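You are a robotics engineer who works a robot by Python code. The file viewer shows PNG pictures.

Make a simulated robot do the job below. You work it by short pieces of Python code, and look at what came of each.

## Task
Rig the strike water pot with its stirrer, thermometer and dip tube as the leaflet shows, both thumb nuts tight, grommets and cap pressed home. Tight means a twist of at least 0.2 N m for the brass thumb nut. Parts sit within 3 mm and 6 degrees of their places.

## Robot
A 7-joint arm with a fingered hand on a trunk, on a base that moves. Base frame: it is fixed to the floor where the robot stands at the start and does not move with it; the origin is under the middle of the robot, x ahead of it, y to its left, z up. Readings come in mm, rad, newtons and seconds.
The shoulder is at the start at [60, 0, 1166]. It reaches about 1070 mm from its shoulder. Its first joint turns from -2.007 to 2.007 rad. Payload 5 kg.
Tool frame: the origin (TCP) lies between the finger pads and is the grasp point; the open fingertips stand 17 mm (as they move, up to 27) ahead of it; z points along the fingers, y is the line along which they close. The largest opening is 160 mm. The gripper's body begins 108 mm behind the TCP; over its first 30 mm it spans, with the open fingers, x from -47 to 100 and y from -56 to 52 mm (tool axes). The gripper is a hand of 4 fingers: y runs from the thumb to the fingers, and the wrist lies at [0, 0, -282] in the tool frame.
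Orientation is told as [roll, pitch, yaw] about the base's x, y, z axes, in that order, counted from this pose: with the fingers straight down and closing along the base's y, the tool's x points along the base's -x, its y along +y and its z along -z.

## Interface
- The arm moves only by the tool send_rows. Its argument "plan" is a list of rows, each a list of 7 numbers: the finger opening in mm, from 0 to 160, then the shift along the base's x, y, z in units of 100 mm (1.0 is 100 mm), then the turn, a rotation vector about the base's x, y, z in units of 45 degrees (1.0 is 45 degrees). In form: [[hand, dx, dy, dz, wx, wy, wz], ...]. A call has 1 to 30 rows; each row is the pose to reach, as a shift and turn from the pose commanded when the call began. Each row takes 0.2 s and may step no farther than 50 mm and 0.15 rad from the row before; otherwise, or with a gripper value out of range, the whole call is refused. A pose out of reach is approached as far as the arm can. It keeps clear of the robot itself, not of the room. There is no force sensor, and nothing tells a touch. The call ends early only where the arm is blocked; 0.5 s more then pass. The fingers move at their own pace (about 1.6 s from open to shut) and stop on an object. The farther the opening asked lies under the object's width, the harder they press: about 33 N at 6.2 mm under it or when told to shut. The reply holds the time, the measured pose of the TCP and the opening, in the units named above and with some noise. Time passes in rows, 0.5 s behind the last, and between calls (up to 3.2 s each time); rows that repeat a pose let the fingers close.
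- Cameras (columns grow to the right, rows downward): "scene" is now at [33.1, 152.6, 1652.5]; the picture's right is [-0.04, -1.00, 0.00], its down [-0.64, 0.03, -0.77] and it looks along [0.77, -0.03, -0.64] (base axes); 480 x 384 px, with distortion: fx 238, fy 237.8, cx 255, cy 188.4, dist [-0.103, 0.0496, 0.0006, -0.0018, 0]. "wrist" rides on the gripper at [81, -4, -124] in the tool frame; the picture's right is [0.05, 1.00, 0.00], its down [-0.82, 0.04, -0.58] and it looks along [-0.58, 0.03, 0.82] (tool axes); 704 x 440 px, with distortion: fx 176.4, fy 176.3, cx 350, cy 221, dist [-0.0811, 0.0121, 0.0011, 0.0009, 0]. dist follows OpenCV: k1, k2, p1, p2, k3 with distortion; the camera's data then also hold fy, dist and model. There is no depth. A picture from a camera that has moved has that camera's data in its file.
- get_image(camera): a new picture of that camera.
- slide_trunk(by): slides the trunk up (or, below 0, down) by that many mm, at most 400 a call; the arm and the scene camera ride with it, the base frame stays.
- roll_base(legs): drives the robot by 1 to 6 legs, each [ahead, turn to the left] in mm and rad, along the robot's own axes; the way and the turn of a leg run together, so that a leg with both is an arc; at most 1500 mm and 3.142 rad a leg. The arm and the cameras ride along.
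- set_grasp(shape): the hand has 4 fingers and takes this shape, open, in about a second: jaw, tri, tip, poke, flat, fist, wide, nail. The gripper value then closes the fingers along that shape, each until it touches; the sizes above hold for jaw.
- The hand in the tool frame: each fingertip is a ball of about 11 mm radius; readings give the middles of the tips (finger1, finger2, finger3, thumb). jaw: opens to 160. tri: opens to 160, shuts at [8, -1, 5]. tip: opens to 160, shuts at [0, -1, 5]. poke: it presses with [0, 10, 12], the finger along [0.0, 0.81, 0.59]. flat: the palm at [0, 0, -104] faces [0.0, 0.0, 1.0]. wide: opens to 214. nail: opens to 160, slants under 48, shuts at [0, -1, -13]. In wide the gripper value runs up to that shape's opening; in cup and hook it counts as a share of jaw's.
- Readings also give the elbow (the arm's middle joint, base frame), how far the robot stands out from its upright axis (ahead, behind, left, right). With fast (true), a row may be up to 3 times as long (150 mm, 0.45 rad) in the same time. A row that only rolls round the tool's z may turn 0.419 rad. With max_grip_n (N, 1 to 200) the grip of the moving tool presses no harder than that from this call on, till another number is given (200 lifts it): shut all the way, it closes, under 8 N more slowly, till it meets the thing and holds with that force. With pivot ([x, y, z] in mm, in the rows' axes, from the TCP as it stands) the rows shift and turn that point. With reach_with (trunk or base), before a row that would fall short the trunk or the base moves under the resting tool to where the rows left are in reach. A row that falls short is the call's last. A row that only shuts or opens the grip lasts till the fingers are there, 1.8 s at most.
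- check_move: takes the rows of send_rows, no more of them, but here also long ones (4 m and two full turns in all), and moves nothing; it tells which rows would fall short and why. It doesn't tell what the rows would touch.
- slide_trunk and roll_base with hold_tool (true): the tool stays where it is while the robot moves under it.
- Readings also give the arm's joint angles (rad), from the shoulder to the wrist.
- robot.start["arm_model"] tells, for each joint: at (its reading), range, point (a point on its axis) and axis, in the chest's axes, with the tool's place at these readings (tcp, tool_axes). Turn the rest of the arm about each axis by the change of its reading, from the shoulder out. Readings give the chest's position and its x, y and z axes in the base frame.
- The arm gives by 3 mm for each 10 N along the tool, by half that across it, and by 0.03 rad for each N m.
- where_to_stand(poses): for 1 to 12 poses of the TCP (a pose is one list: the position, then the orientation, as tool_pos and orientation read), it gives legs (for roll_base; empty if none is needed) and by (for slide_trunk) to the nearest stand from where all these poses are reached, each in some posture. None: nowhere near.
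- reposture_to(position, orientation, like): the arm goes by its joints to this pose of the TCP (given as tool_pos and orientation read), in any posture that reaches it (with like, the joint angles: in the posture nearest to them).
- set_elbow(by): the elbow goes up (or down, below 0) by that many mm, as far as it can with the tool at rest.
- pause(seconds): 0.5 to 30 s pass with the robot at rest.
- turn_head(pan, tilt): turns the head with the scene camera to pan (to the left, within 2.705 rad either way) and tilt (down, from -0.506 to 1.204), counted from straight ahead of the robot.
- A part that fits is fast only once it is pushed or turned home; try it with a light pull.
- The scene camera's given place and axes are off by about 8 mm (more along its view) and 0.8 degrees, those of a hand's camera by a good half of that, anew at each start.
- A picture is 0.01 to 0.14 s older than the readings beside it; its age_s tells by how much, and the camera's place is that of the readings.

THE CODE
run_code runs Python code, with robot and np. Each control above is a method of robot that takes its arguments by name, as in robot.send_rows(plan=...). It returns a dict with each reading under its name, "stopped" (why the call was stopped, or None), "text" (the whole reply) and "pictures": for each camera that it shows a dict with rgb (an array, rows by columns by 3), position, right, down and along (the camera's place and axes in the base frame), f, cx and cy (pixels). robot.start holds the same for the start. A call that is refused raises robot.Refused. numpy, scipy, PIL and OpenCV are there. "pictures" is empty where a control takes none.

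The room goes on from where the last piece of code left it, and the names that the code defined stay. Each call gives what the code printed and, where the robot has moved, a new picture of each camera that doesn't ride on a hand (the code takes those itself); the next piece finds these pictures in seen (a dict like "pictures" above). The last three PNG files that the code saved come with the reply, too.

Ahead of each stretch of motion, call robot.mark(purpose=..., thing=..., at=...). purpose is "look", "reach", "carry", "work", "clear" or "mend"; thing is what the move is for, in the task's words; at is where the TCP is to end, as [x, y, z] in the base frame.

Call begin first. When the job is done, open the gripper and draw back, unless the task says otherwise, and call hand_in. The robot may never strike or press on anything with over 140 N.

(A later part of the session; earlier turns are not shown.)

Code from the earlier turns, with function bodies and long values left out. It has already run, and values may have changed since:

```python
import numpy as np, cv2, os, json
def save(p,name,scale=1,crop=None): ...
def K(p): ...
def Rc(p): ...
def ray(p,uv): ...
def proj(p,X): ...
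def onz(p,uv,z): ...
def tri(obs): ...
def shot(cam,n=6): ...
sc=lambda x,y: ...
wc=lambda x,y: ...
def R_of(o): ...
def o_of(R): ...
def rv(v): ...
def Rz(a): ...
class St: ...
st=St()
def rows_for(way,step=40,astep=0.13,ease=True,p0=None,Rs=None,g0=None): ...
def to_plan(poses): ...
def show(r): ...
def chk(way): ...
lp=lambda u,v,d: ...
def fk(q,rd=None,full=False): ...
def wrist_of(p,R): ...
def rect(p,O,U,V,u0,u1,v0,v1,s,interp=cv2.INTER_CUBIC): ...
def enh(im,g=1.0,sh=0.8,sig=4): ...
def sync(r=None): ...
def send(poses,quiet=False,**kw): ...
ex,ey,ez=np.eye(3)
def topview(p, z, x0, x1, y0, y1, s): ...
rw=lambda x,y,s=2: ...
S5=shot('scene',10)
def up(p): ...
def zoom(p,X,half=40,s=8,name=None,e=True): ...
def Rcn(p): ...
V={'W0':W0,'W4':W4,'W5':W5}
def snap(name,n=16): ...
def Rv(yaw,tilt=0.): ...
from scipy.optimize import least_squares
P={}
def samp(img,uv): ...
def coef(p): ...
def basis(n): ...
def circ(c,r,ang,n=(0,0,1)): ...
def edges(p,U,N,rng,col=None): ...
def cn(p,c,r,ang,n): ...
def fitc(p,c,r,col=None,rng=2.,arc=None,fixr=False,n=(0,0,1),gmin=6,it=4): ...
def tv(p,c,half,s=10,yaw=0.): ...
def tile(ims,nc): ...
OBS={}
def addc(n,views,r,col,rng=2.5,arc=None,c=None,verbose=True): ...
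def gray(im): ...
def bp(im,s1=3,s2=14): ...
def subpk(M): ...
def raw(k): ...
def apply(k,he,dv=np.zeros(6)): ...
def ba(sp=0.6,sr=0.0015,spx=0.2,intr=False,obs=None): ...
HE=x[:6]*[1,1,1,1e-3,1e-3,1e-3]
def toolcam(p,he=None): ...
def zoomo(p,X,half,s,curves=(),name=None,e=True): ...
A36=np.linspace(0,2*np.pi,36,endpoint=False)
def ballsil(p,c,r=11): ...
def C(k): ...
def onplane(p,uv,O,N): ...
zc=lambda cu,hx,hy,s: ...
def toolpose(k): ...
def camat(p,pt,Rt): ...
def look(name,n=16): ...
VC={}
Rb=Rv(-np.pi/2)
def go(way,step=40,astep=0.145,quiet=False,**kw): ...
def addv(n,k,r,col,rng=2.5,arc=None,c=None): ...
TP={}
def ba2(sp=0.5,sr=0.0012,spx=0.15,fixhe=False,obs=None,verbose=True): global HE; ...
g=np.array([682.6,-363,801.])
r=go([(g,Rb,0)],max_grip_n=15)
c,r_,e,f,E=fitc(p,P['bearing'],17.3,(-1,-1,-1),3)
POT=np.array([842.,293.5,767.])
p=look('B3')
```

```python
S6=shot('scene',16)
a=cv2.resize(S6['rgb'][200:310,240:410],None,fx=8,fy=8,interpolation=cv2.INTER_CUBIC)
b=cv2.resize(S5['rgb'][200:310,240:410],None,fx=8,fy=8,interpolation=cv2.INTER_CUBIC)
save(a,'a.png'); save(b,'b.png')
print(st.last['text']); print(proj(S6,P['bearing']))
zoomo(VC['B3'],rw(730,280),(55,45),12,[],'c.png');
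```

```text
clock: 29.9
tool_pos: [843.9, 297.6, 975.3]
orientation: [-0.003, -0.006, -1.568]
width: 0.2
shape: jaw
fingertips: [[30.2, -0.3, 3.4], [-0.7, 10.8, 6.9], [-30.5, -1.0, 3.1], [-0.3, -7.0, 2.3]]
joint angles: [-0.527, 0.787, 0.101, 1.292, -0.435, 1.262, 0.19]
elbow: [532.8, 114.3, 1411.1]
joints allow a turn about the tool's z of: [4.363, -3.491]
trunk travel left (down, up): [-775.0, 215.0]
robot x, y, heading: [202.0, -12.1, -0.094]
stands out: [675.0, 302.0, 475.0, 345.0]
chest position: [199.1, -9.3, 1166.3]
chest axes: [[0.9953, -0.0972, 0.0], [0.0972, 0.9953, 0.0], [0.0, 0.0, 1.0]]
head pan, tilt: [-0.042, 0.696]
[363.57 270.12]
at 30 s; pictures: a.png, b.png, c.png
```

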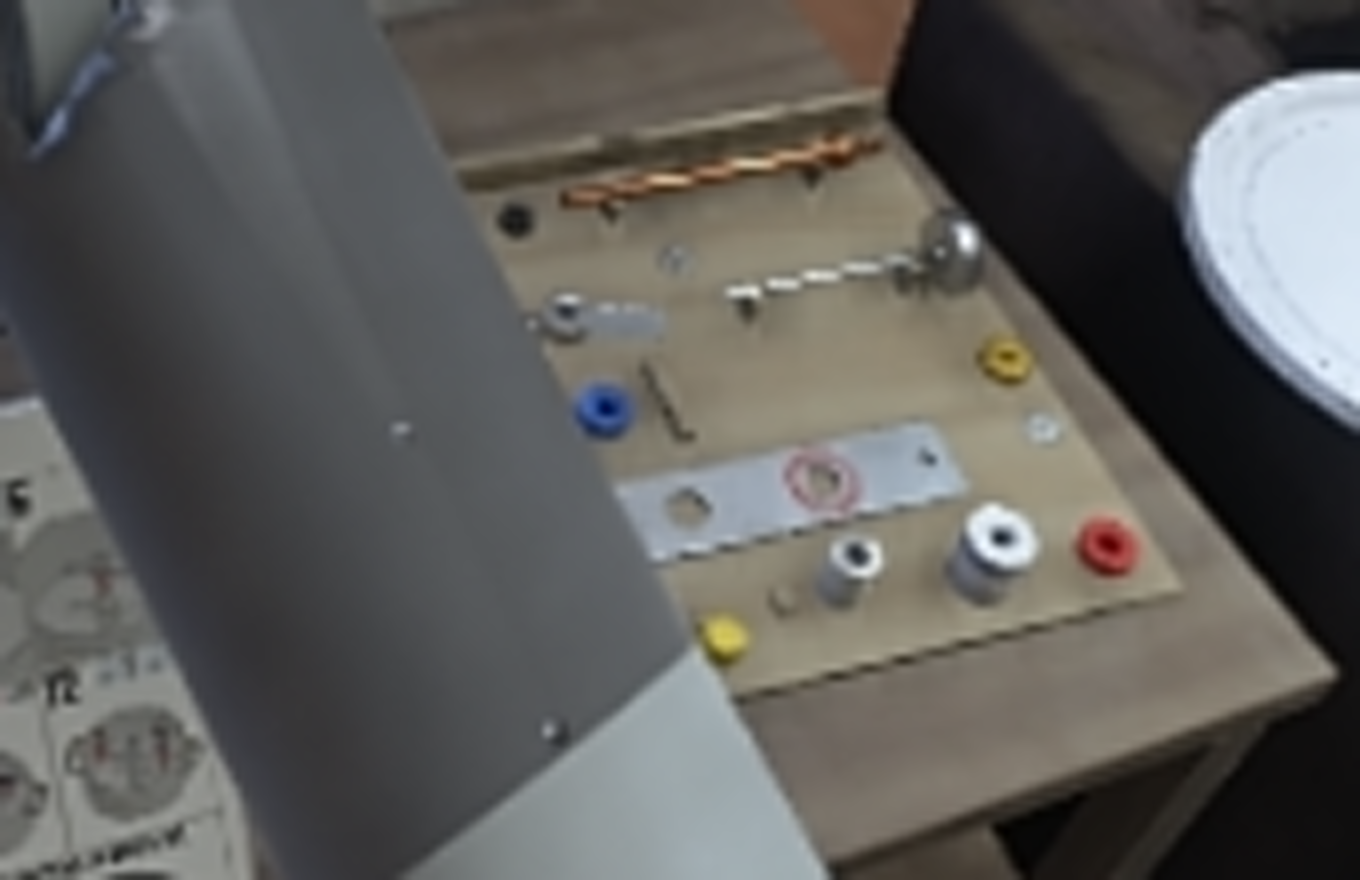

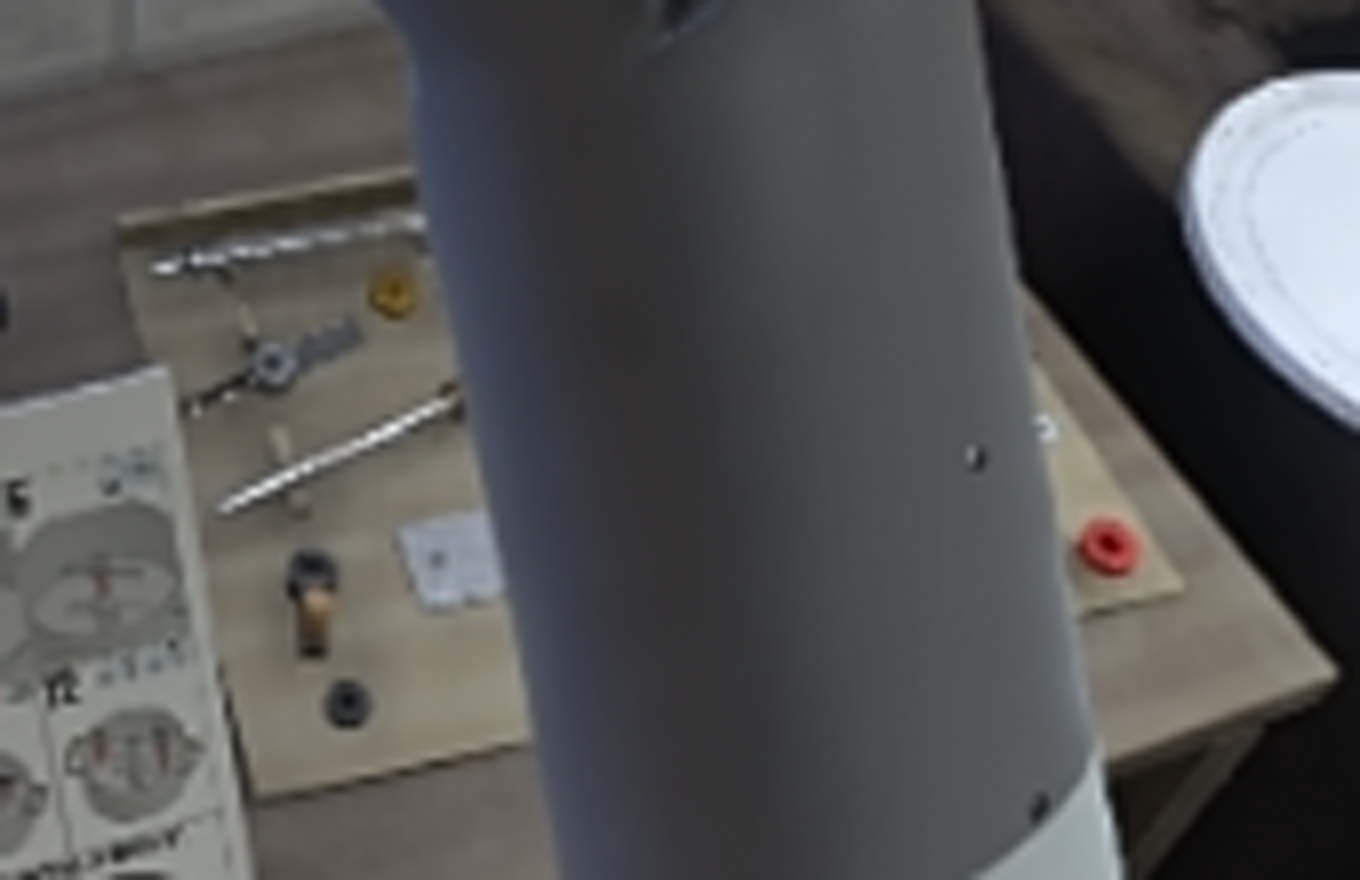

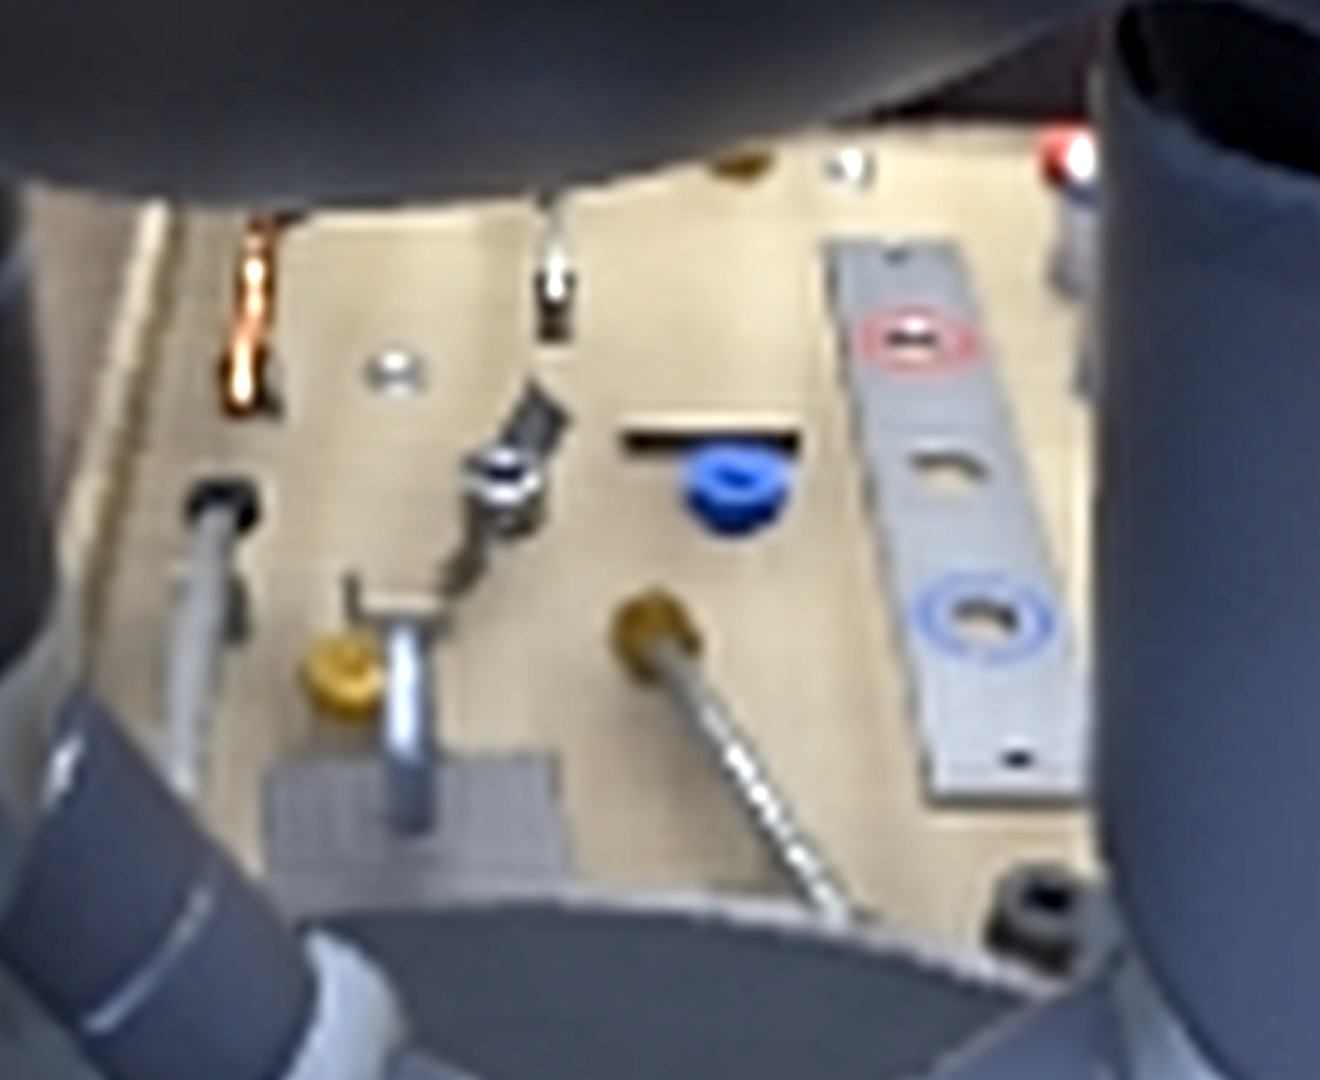

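```python
p=VC['B3']
for k,arcs in (('B3',[(-10,190)]),('W5',[(20,170)]),('T1',[(-80,-30)])):
    c,r,e,f,E=fitc(VC[k],[842,293.5,930],122.5,(1,1,1),3,arc=arcs); print(k,'rim inner',c,r,e,f)
for k,arcs in (('B3',[(-30,210)]),('W5',[(-120,120)])):
    c,r,e,f,E=fitc(VC[k],[842,293.5,767],122.5,(-1,-1,-1),3,arc=arcs); print(k,'floor',c,r,e,f)
save(tile([zoomo(p,POT,14,20,[POT]),zoomo(VC['W5'],POT,14,20,[POT]),zoomo(p,[864.5,156,930],14,20,[]),zoomo(p,rw(750,840),(28,22),10,[])],2),'a.png')
```

```text
B3 rim inner [841.69 294.4  930.  ] 123.18673134794679 0.11176580612444707 0.98
W5 rim inner [841.03 293.98 930.  ] 122.95001835218203 0.1450825038973839 0.9736842105263158
T1 rim inner [841.2  293.18 930.  ] 122.84463924601687 0.13437786714724867 0.9230769230769231
B3 floor [841.38 292.77 767.  ] 121.91745805709225 0.18369761777739102 0.9833333333333333
W5 floor [843.42 293.24 767.  ] 122.62391751664597 0.12421829319047394 1.0
at 30 s; pictures: a.png
```

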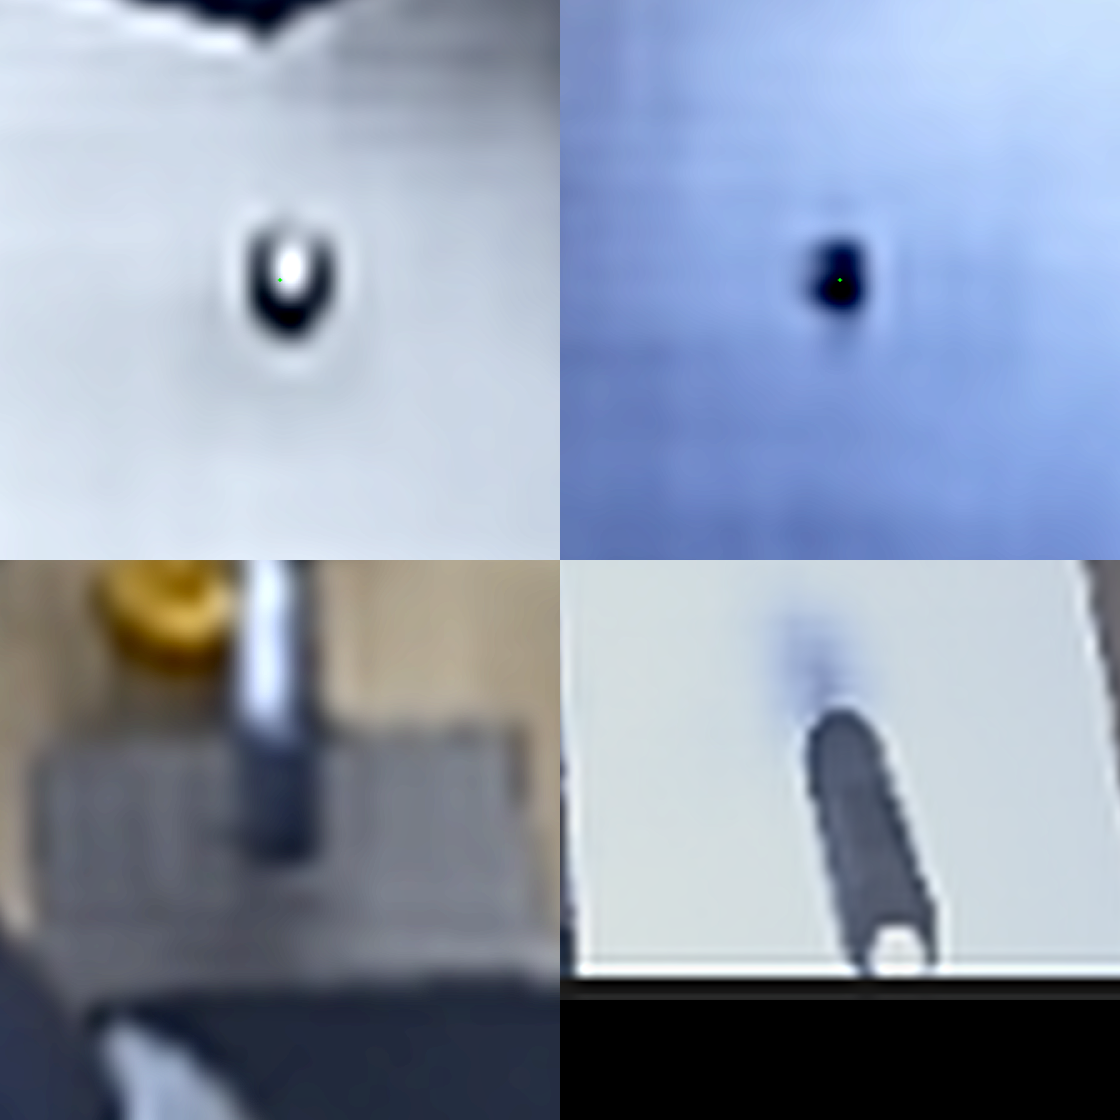

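```python
POT=np.array([841.3,293.8,765.])
robot.mark(purpose='mend',thing='foot bearing',at=[683.,-363.,797.])
go([((848,230,1005),Rb,58),((850,40,1005),Rb,58),((780,-200,940),Rb,58),((690,-350,865),Rb,58),((683,-363,838),Rb,58)],step=48)
p=look('B4')
c,r_,e,f,E=fitc(p,P['bearing'],17.3,(-1,-1,-1),6,it=6); print(c,r_,e,f)
zoomo(p,P['bearing'],(70,50),10,[circ(P['bearing'],17.3,A36),(E,(255,0,0))],'b.png');
```

```text
t 33.8 pos [680.4, -363.7, 839.1] ori [-0.004, -0.001, -1.57] w 57.6 err [-2.6 -0.7  1.1] stopped None q [0.602, 0.752, 0.01, 1.789, -0.197, 0.702, -0.86]
B4 tool [ 680.32 -364.48  838.87] -cmd [-2.68 -1.48  0.87] rot err [-0.  0.  0.] w 57.6
[ 682.35 -363.    806.59] 17.17806829923835 0.13414432442732827 0.9833333333333333
at 34 s; pictures: scene, b.png
```

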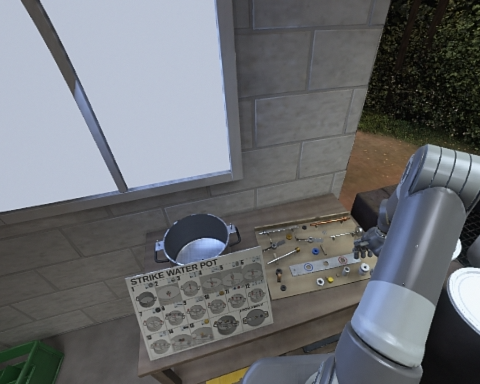

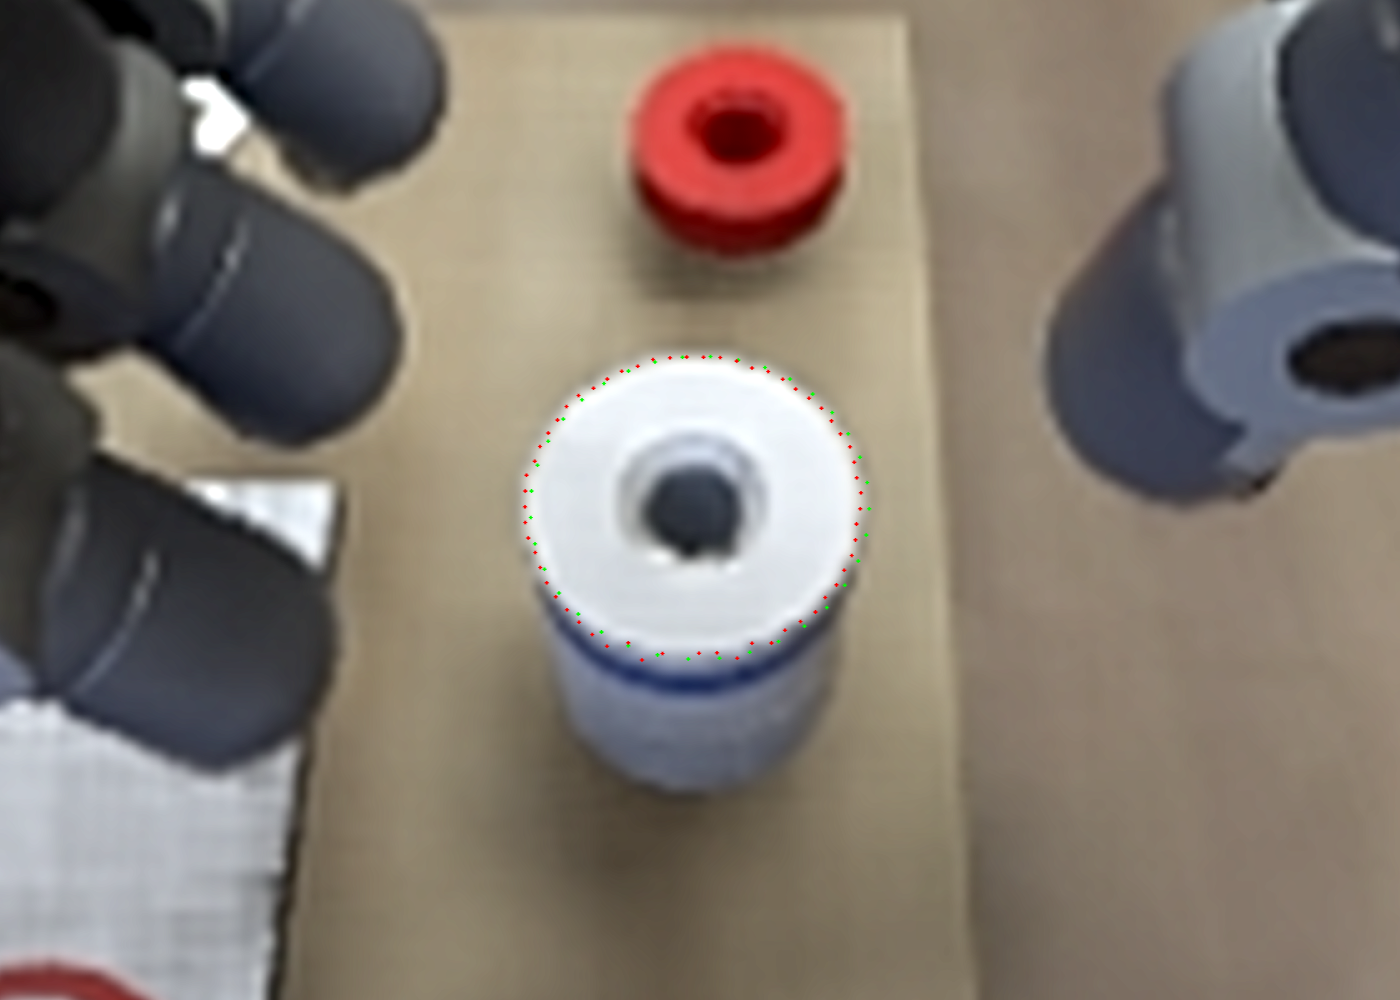

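```python
def rebase(p,gain=1.0):
    """take the measured pose as the commanded one"""
    st.p=st.p+gain*(p['tp']-st.p)
rebase(p,0.6)
g=np.array([683.2,-363,795.])
go([(g,Rb,52,15)],quiet=True)
r=go([(g,Rb,0)],max_grip_n=30); print(r['fingertips'])
p=look('B5'); c,r_,e,f,E=fitc(p,P['bearing'],17.3,(-1,-1,-1),3); print(c,r_,e,f,p['tR'].T@(c-p['tp']))
a=zoomo(p,P['bearing'],(55,45),7,[]); u=proj(p,P['bearing'])
r=go([(g+[0,0,16],Rb,0,8)]); print(r['fingertips'])
p=look('B6'); b=zoomo(p,u,(55,45),7,[])
save(tile([a,b],2),'b.png')
```

```text
t 36.3 pos [683.3, -361.8, 795.9] ori [-0.002, -0.002, -1.57] w 28.0 err [0.1 1.2 0.9] stopped None q [0.593, 0.843, 0.009, 1.765, -0.178, 0.618, -0.827]
[[30.0, 16.7, 6.3], [-0.3, 25.1, 6.5], [-29.7, 21.6, 5.5], [0.5, -29.7, 3.9]]
B5 tool [ 684.27 -362.84  794.73] -cmd [ 1.07  0.16 -0.27] rot err [-0.  0.  0.] w 28.0
[ 683.09 -363.72  806.59] 17.305983475467297 0.13302865370465677 1.0 [ -0.91  -1.2  -11.85]
t 37.2 pos [684.8, -361.5, 808.7] ori [-0.002, -0.002, -1.57] w 19.6 err [ 1.6  1.5 -2.3] stopped None q [0.592, 0.813, 0.009, 1.775, -0.185, 0.644, -0.833]
[[29.9, 7.0, 5.6], [-0.3, 25.1, 6.5], [-29.7, 8.9, 7.5], [0.2, -29.0, 3.8]]
B6 tool [ 684.43 -362.36  808.59] -cmd [ 1.23  0.64 -2.41] rot err [-0.  0.  0.] w 19.6
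at 37 s; pictures: scene, b.png
```

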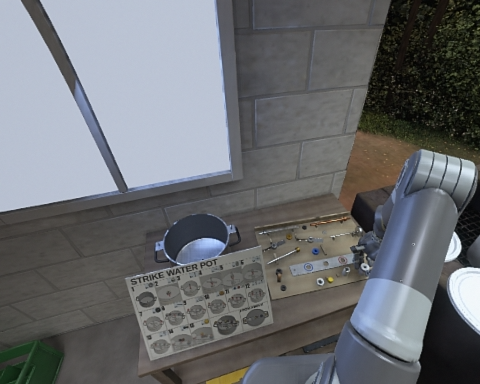

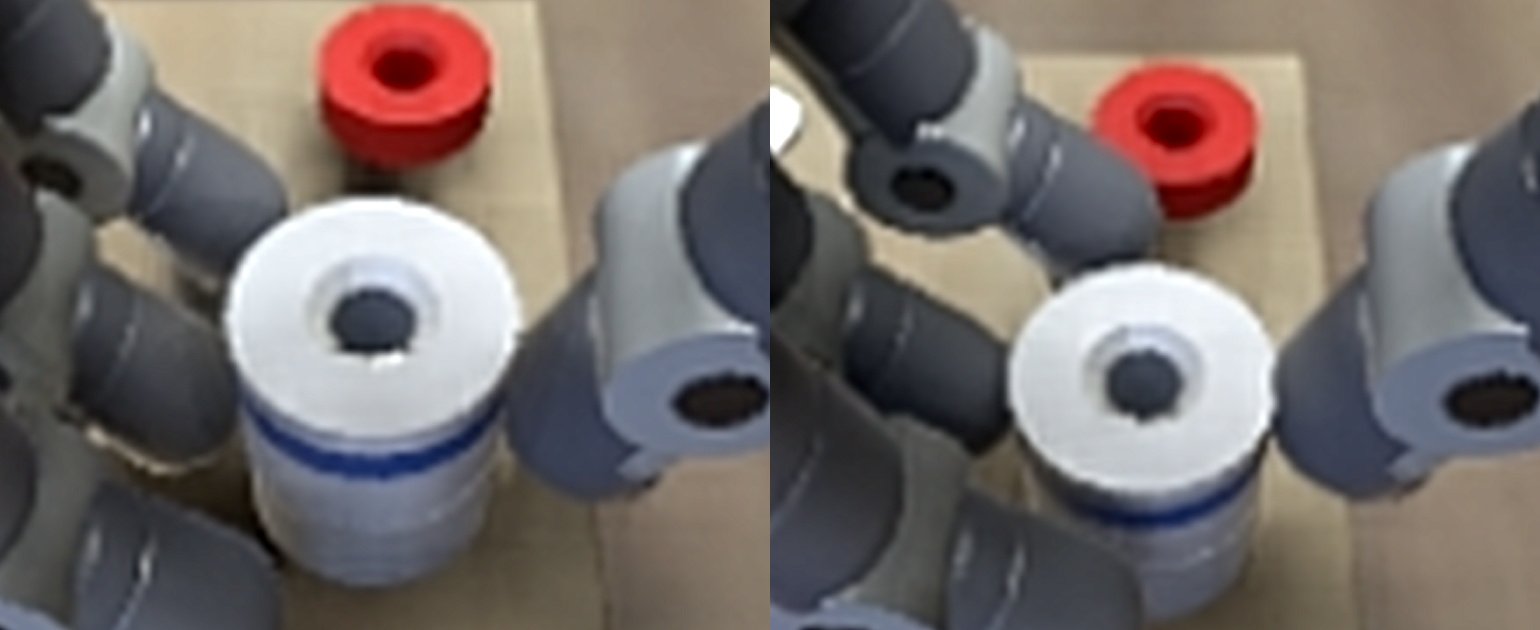

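```python
go([(None,None,46)],max_grip_n=200,quiet=True)
go([(g,Rb,46,8)],quiet=True)
r=go([(g,Rb,0)]); print(r['clock'],r['fingertips'])
for i in range(2):
    r=send([(g,Rb,0)]*2,quiet=True); print(r['clock'],r['width'],r['fingertips'])
p=look('B5'); a=zoomo(p,P['bearing'],(55,45),7,[]); u=proj(p,P['bearing']); save(a,'b.png')
```

```text
t 40.3 pos [683.3, -362.6, 794.1] ori [-0.002, -0.002, -1.57] w 24.5 err [ 0.1  0.4 -0.9] stopped None q [0.592, 0.843, 0.009, 1.766, -0.178, 0.616, -0.826]
40.3 [[30.0, 16.3, 6.4], [0.6, 24.7, 7.2], [-31.0, 19.8, 5.1], [0.2, -28.9, 3.9]]
41.2 17.6 [[30.7, 3.5, 4.6], [0.1, 25.8, 7.0], [-29.7, 5.3, 3.9], [0.5, -24.1, 2.9]]
41.8 14.0 [[30.4, -8.5, -1.1], [0.2, 31.5, 7.8], [-29.6, -4.8, 0.2], [0.0, -17.1, 1.3]]
B5 tool [ 683.63 -362.86  795.09] -cmd [0.43 0.14 0.09] rot err [-0.  0.  0.] w 14.0
at 42 s; pictures: scene, b.png
```

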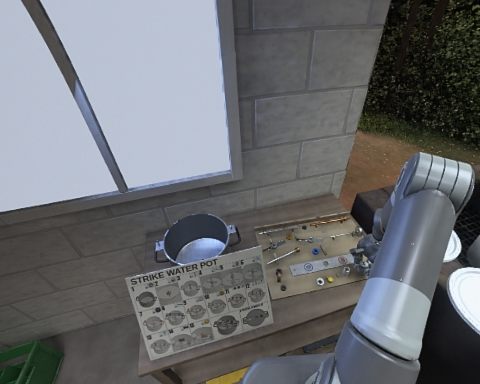

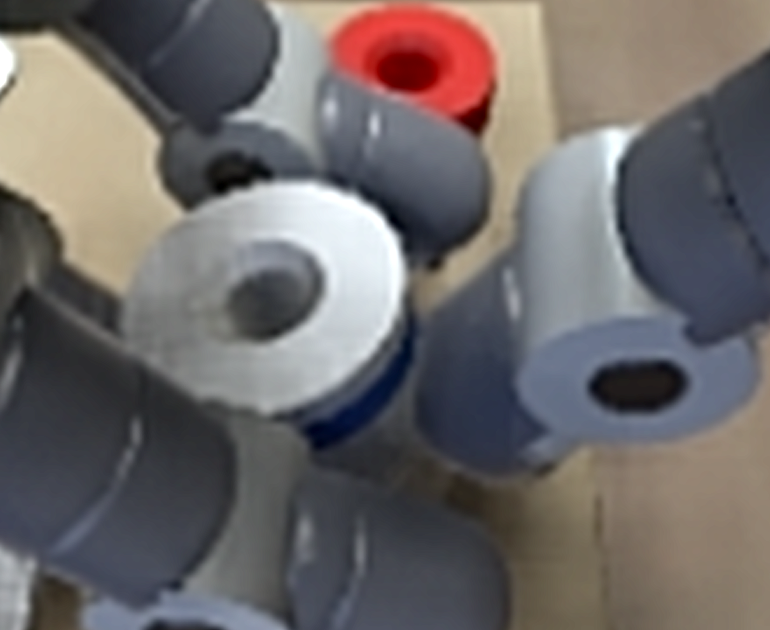

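```python
for i in range(2):
    r=send([(g,Rb,0)]*3,quiet=True,max_grip_n=8); print(r['clock'],r['width'],r['fingertips'])
p=look('B5'); a=zoomo(p,P['bearing'],(55,45),9,[circ(P['bearing'],17.3,A36)]); save(a,'b.png')
```

```text
42.9 13.2 [[29.8, 0.0, 4.4], [0.5, 26.2, 7.0], [-30.1, 3.0, 4.4], [0.3, -23.9, 3.6]]
43.6 12.5 [[29.7, 2.2, 4.2], [0.5, 26.2, 7.0], [-30.3, 4.3, 5.3], [0.0, -24.3, 5.1]]
B5 tool [ 684.29 -362.26  794.2 ] -cmd [ 1.09  0.74 -0.8 ] rot err [-0.  0.  0.] w 12.5
at 44 s; pictures: scene, b.png
```

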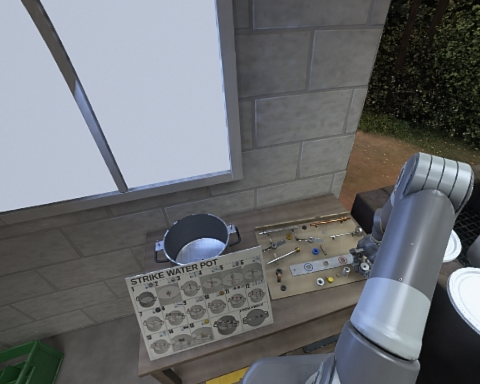

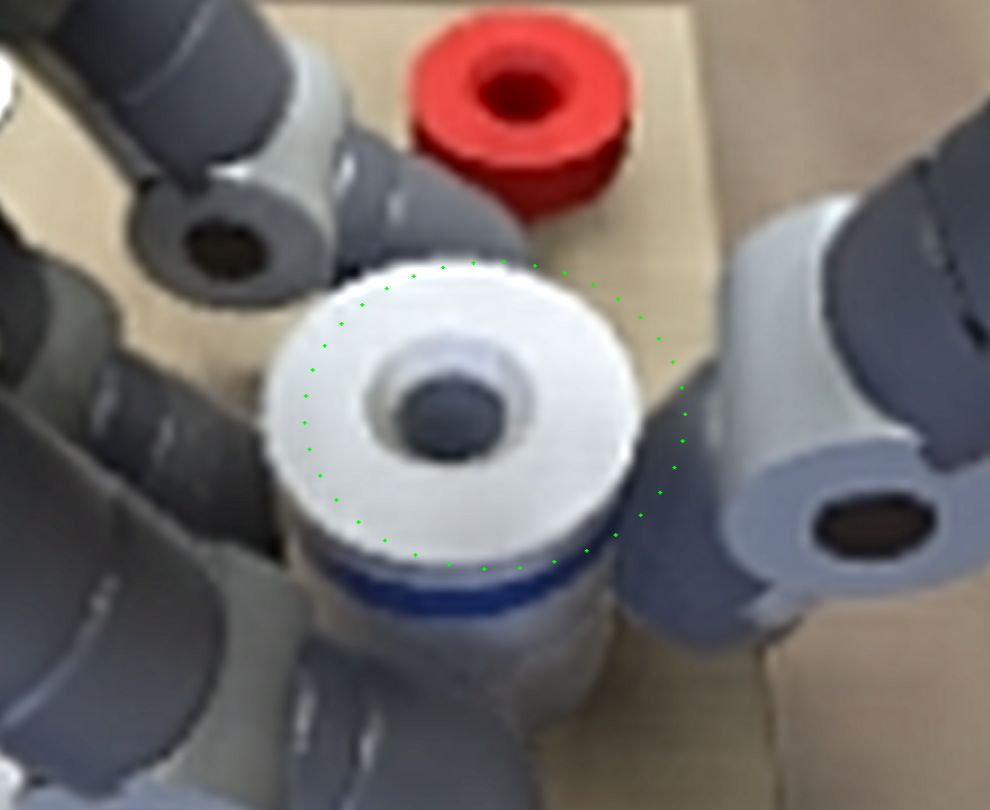

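```python
u=proj(p,P['bearing'])
r=go([(g+[0,0,24],Rb,0,8)]); print(r['fingertips'])
p=look('B6'); b=zoomo(p,u,(55,45),9,[])
save(tile([a,b],2),'b.png')
```

```text
t 44.6 pos [683.4, -361.9, 818.4] ori [-0.003, -0.004, -1.569] w 11.9 err [ 0.2  1.1 -0.6] stopped None q [0.593, 0.794, 0.01, 1.778, -0.188, 0.66, -0.838]
[[29.7, 2.2, 4.2], [-0.5, 25.1, 7.3], [-30.1, 4.5, 4.5], [0.0, -24.3, 5.1]]
B6 tool [ 684.09 -362.42  817.91] -cmd [ 0.89  0.58 -1.09] rot err [-0.  0.  0.] w 11.9
at 45 s; pictures: scene, b.png
```

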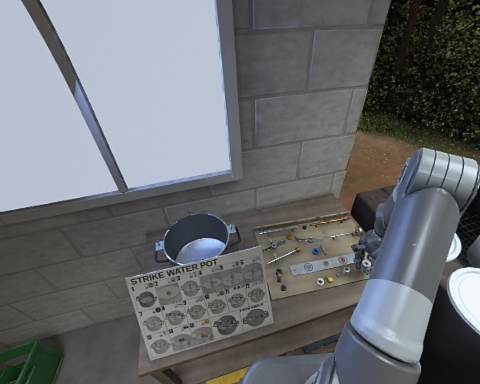

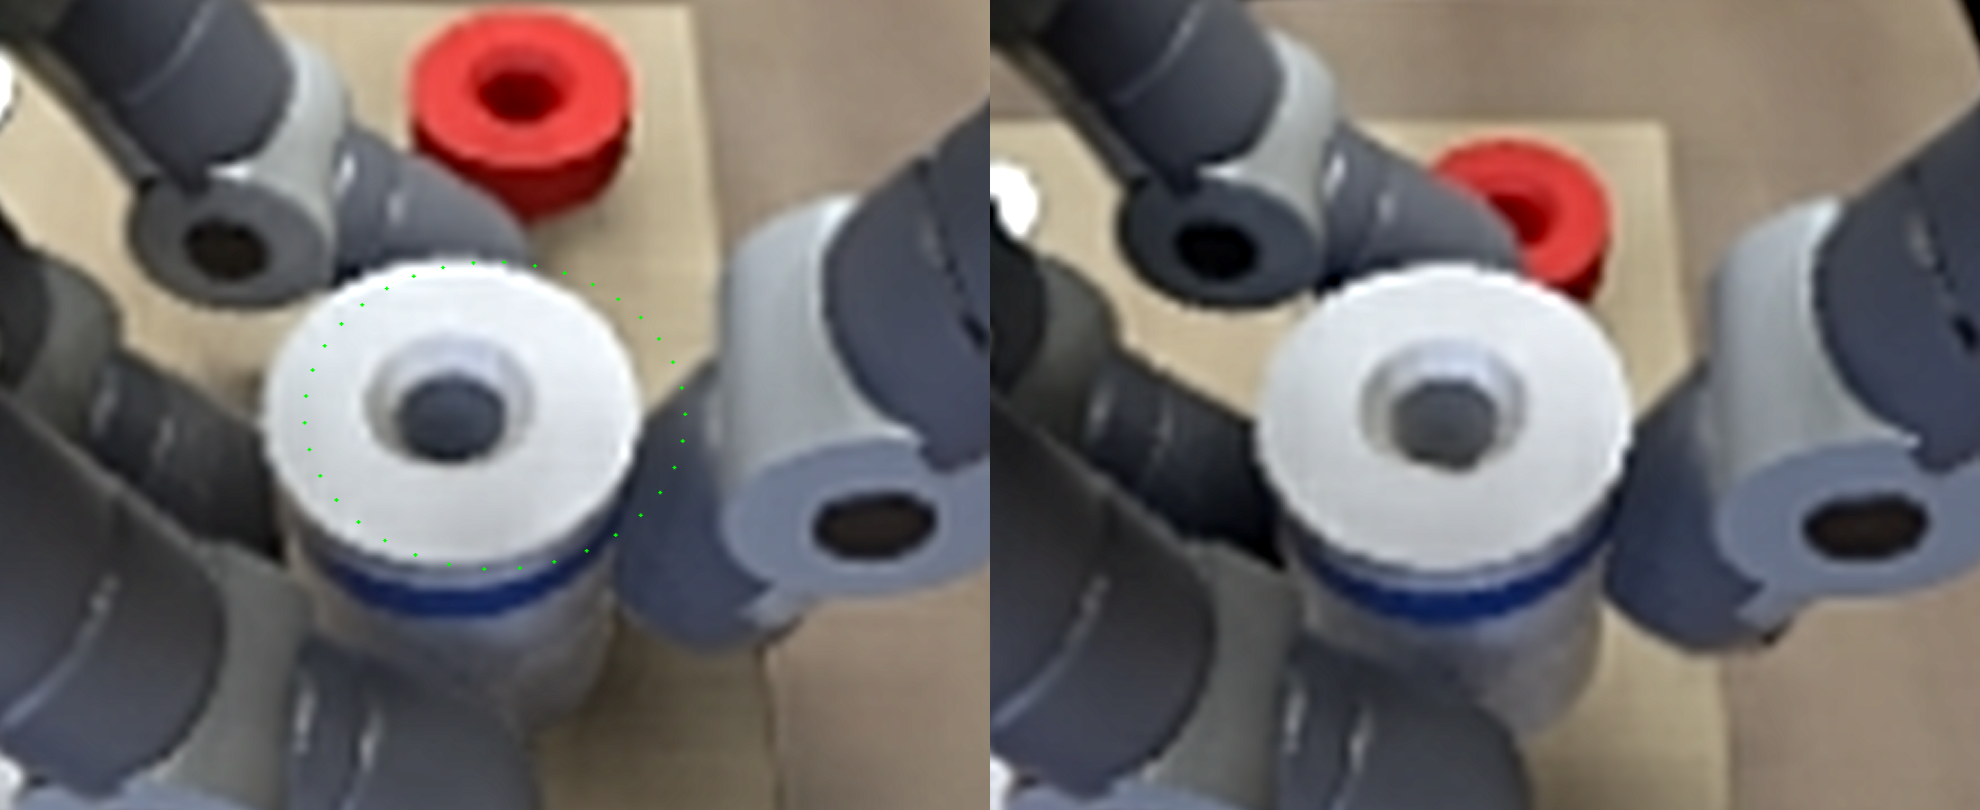

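```python
def arcp(c,n,r,a0,a1,xref=(1,0,0),step=5):
    n=np.array(n,float)/np.linalg.norm(n); a=np.array(xref,float); a=a-n*(a@n); a/=np.linalg.norm(a); b=np.cross(n,a)
    t=np.radians(np.linspace(a0,a1,max(3,int(abs(a1-a0)/step)+1))); return np.array(c)+r*(np.outer(np.cos(t),a)+np.outer(np.sin(t),b))
def seg(a,b,n=12): return np.linspace(np.array(a,float),np.array(b,float),n)
def sil(cam,a,b,r,side,n=12):
    a=np.array(a,float);b=np.array(b,float);d=(b-a)/np.linalg.norm(b-a); v=cam['position']-a; v-=d*(v@d); L=np.linalg.norm(v); v/=L; w=np.cross(d,v)*side
    o=r*(v*r/L+w*np.sqrt(1-r*r/L/L)); return seg(a+o,b+o,n)
def fitm(model,x0,prior=None,rng=2.5,it=5,gmin=4,verbose=True):
    """model(x)-> list of (cam, pts Nx3, col or None, inside point or None); prior: sigmas round x0"""
    x0=np.array(x0,float); x=x0.copy(); prior=np.full(len(x),1e3) if prior is None else np.array(prior,float)
    for k in range(it):
        D=[]
        for cam,X,col,ins in model(x):
            U=proj(cam,X); T=np.gradient(U,axis=0); N=np.c_[T[:,1],-T[:,0]]; N/=np.linalg.norm(N,axis=1)[:,None]
            if ins is not None: N*=np.sign(((U-proj(cam,ins))*N).sum(1))[:,None]
            d,g=edges(cam,U,N,max(1.,rng*0.7**k),col); m=(g>gmin)&(U[:,0]>2)&(U[:,0]<701)&(U[:,1]>2)&(U[:,1]<437)
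            D.append((U+d[:,None]*N,N,m))
        f=lambda y:np.concatenate([(((proj(cam,X)-E)*N).sum(1)[m])/0.25 for (cam,X,_,_),(E,N,m) in zip(model(y),D)])
        def F(y):
            e=f(y); return np.r_[e*np.sqrt(2/(np.sqrt(1+e*e)+1)),(y-x0)/prior]
        s=least_squares(F,x,x_scale=np.minimum(prior,1)); x=s.x
    sd=np.sqrt(np.diag(np.linalg.inv(s.jac.T@s.jac)))
    if verbose:
        print('x',np.round(x,3).tolist(),'sd',np.round(sd,2).tolist()); print('  res',['%.2f/%.2f(%d/%d)'%(np.median(e[m]) if m.any() else 0,np.std(e[m]) if m.any() else 0,m.sum(),len(m)) for (cam,X,_,_),(E,N,m) in zip(model(x),D) for e in [((proj(cam,X)-E)*N).sum(1)]])
    fitm.E=[E[m] for E,N,m in D]; fitm.X=[X for _,X,_,_ in model(x)]; fitm.sd=sd
    return x
DK=(-1,-1,-1); BR_=(1,1,1)
# bearing standing in B4: band heights
p=VC['B4']; cb=np.array([682.35,-363,806.6])
def m(x):
    c=np.array([x[0],x[1],806.6])
    return [(p,arcp(c,ez,x[2],160,380),DK,c),(p,arcp(c-ez*x[3],ez,x[2],50,130),(-1,-1,-.5),c),(p,arcp(c-ez*x[4],ez,x[2],50,130),(1,1,.5),c),(p,arcp(c-ez*x[5],ez,x[2],40,140),(0,0,-1),c)]
xb=fitm(m,[682.35,-363,17.2,4,9.5,40],rng=1.2)
p=VC['B6']; q=toolcam(p)
def mb(x,q):
    c=x[:3]; n=np.array([x[3],x[4],1.]); n/=np.linalg.norm(n); r=xb[2]
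    return [(q,arcp(c,n,r,60,300),DK,c),(q,arcp(c+n*xb[3],n,r,-45,45),(-1,-1,-.5),c),(q,arcp(c+n*xb[4],n,r,-45,45),(1,1,.5),c),(q,sil(q,c+n*24,c+n*38,r,-1),None,None),(q,arcp(c+n*xb[5],n,r,-75,-35),(0,0,-1),c)]
x=fitm(lambda x:mb(x,q),[0,2.5,-12,0,0],[3,3,1.5,.1,.1],rng=2); hb=x
a=zoomo(q,x[:3],(45,45),9,fitm.X); b=zoomo(q,x[:3],(45,45),9,[(E,(255,0,0)) for E in fitm.E]); save(tile([a,b],2),'b.png')
```

```text
x [682.394, -363.079, 17.118, 1.314, 10.332, 39.746] sd [0.05, 0.1, 0.06, 0.47, 0.44, 0.55]
  res ['-0.00/0.12(45/45)', '0.05/0.57(17/17)', '-0.01/0.06(17/17)', '0.01/0.26(18/21)']
x [-0.875, 1.064, -12.238, 0.038, 0.002] sd [0.15, 0.05, 0.24, 0.01, 0.0]
  res ['-0.03/0.24(49/49)', '0.01/0.17(19/19)', '-0.03/0.13(19/19)', '0.08/0.47(11/12)', '-0.16/0.00(1/9)']
at 45 s; pictures: b.png
```

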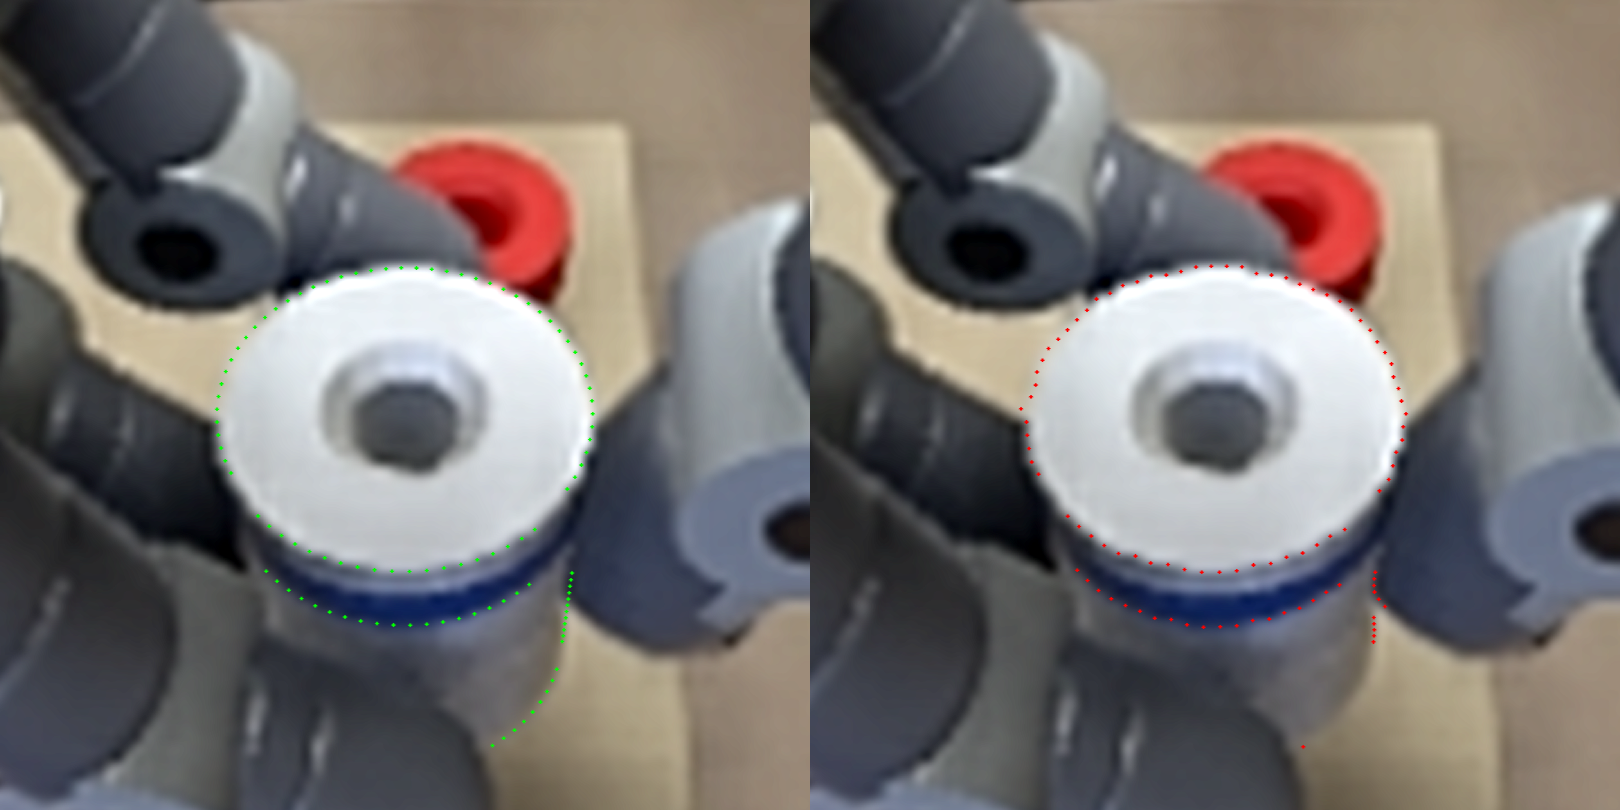

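```python
robot.mark(purpose='carry',thing='foot bearing',at=[841.,294.,793.])
go([((695,-345,865),Rb,0,25),((790,-180,970),Rb,0),((850,40,1010),Rb,0),((845,230,1010),Rb,0),((840,294,985),Rb,0,30)],quiet=True)
p=look('B7'); 
assert st.last['fingertips'][1][1]-st.last['fingertips'][3][1]>45
def mb(x,q):
    c=x[:3]; n=np.array([x[3],x[4],1.]); n/=np.linalg.norm(n); r=xb[2]
    return [(q,arcp(c,n,r,-50,290),DK,c),(q,arcp(c+n*xb[4],n,r,-45,45),(1,1,.5),c),(q,sil(q,c+n*28,c+n*38,r,-1),BR_,c+n*30),(q,arcp(c+n*xb[5],n,r,-80,-35),BR_,c)]
q=toolcam(p); x=fitm(lambda x:mb(x,q),hb,[3,3,1.5,.1,.1],rng=2); hb=x
a=zoomo(q,x[:3],(45,45),9,fitm.X); b=zoomo(q,x[:3],(45,45),9,[(E,(255,0,0)) for E in fitm.E]); save(tile([a,b],2),'b.png')
save(up(p),'a.png',2)
c,r,e,f,E=fitc(p,[841.3,293.8,930],123,(1,1,1),3,arc=[(-10,190)]); print('rim inner',c,r,e,f)
```

```text
B7 tool [840.21 295.36 982.71] -cmd [ 0.21  1.36 -2.29] rot err [-0.  0.  0.] w 11.8
x [-0.863, 1.246, -11.77, -0.002, -0.01] sd [0.15, 0.05, 0.22, 0.0, 0.0]
  res ['-0.05/0.14(69/69)', '0.26/0.13(19/19)', '0.19/0.46(10/12)', '-0.28/0.34(7/10)']
rim inner [839.84 294.94 930.  ] 122.67564362544933 0.132166094136797 0.96
at 50 s; pictures: scene, b.png, a.png
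```

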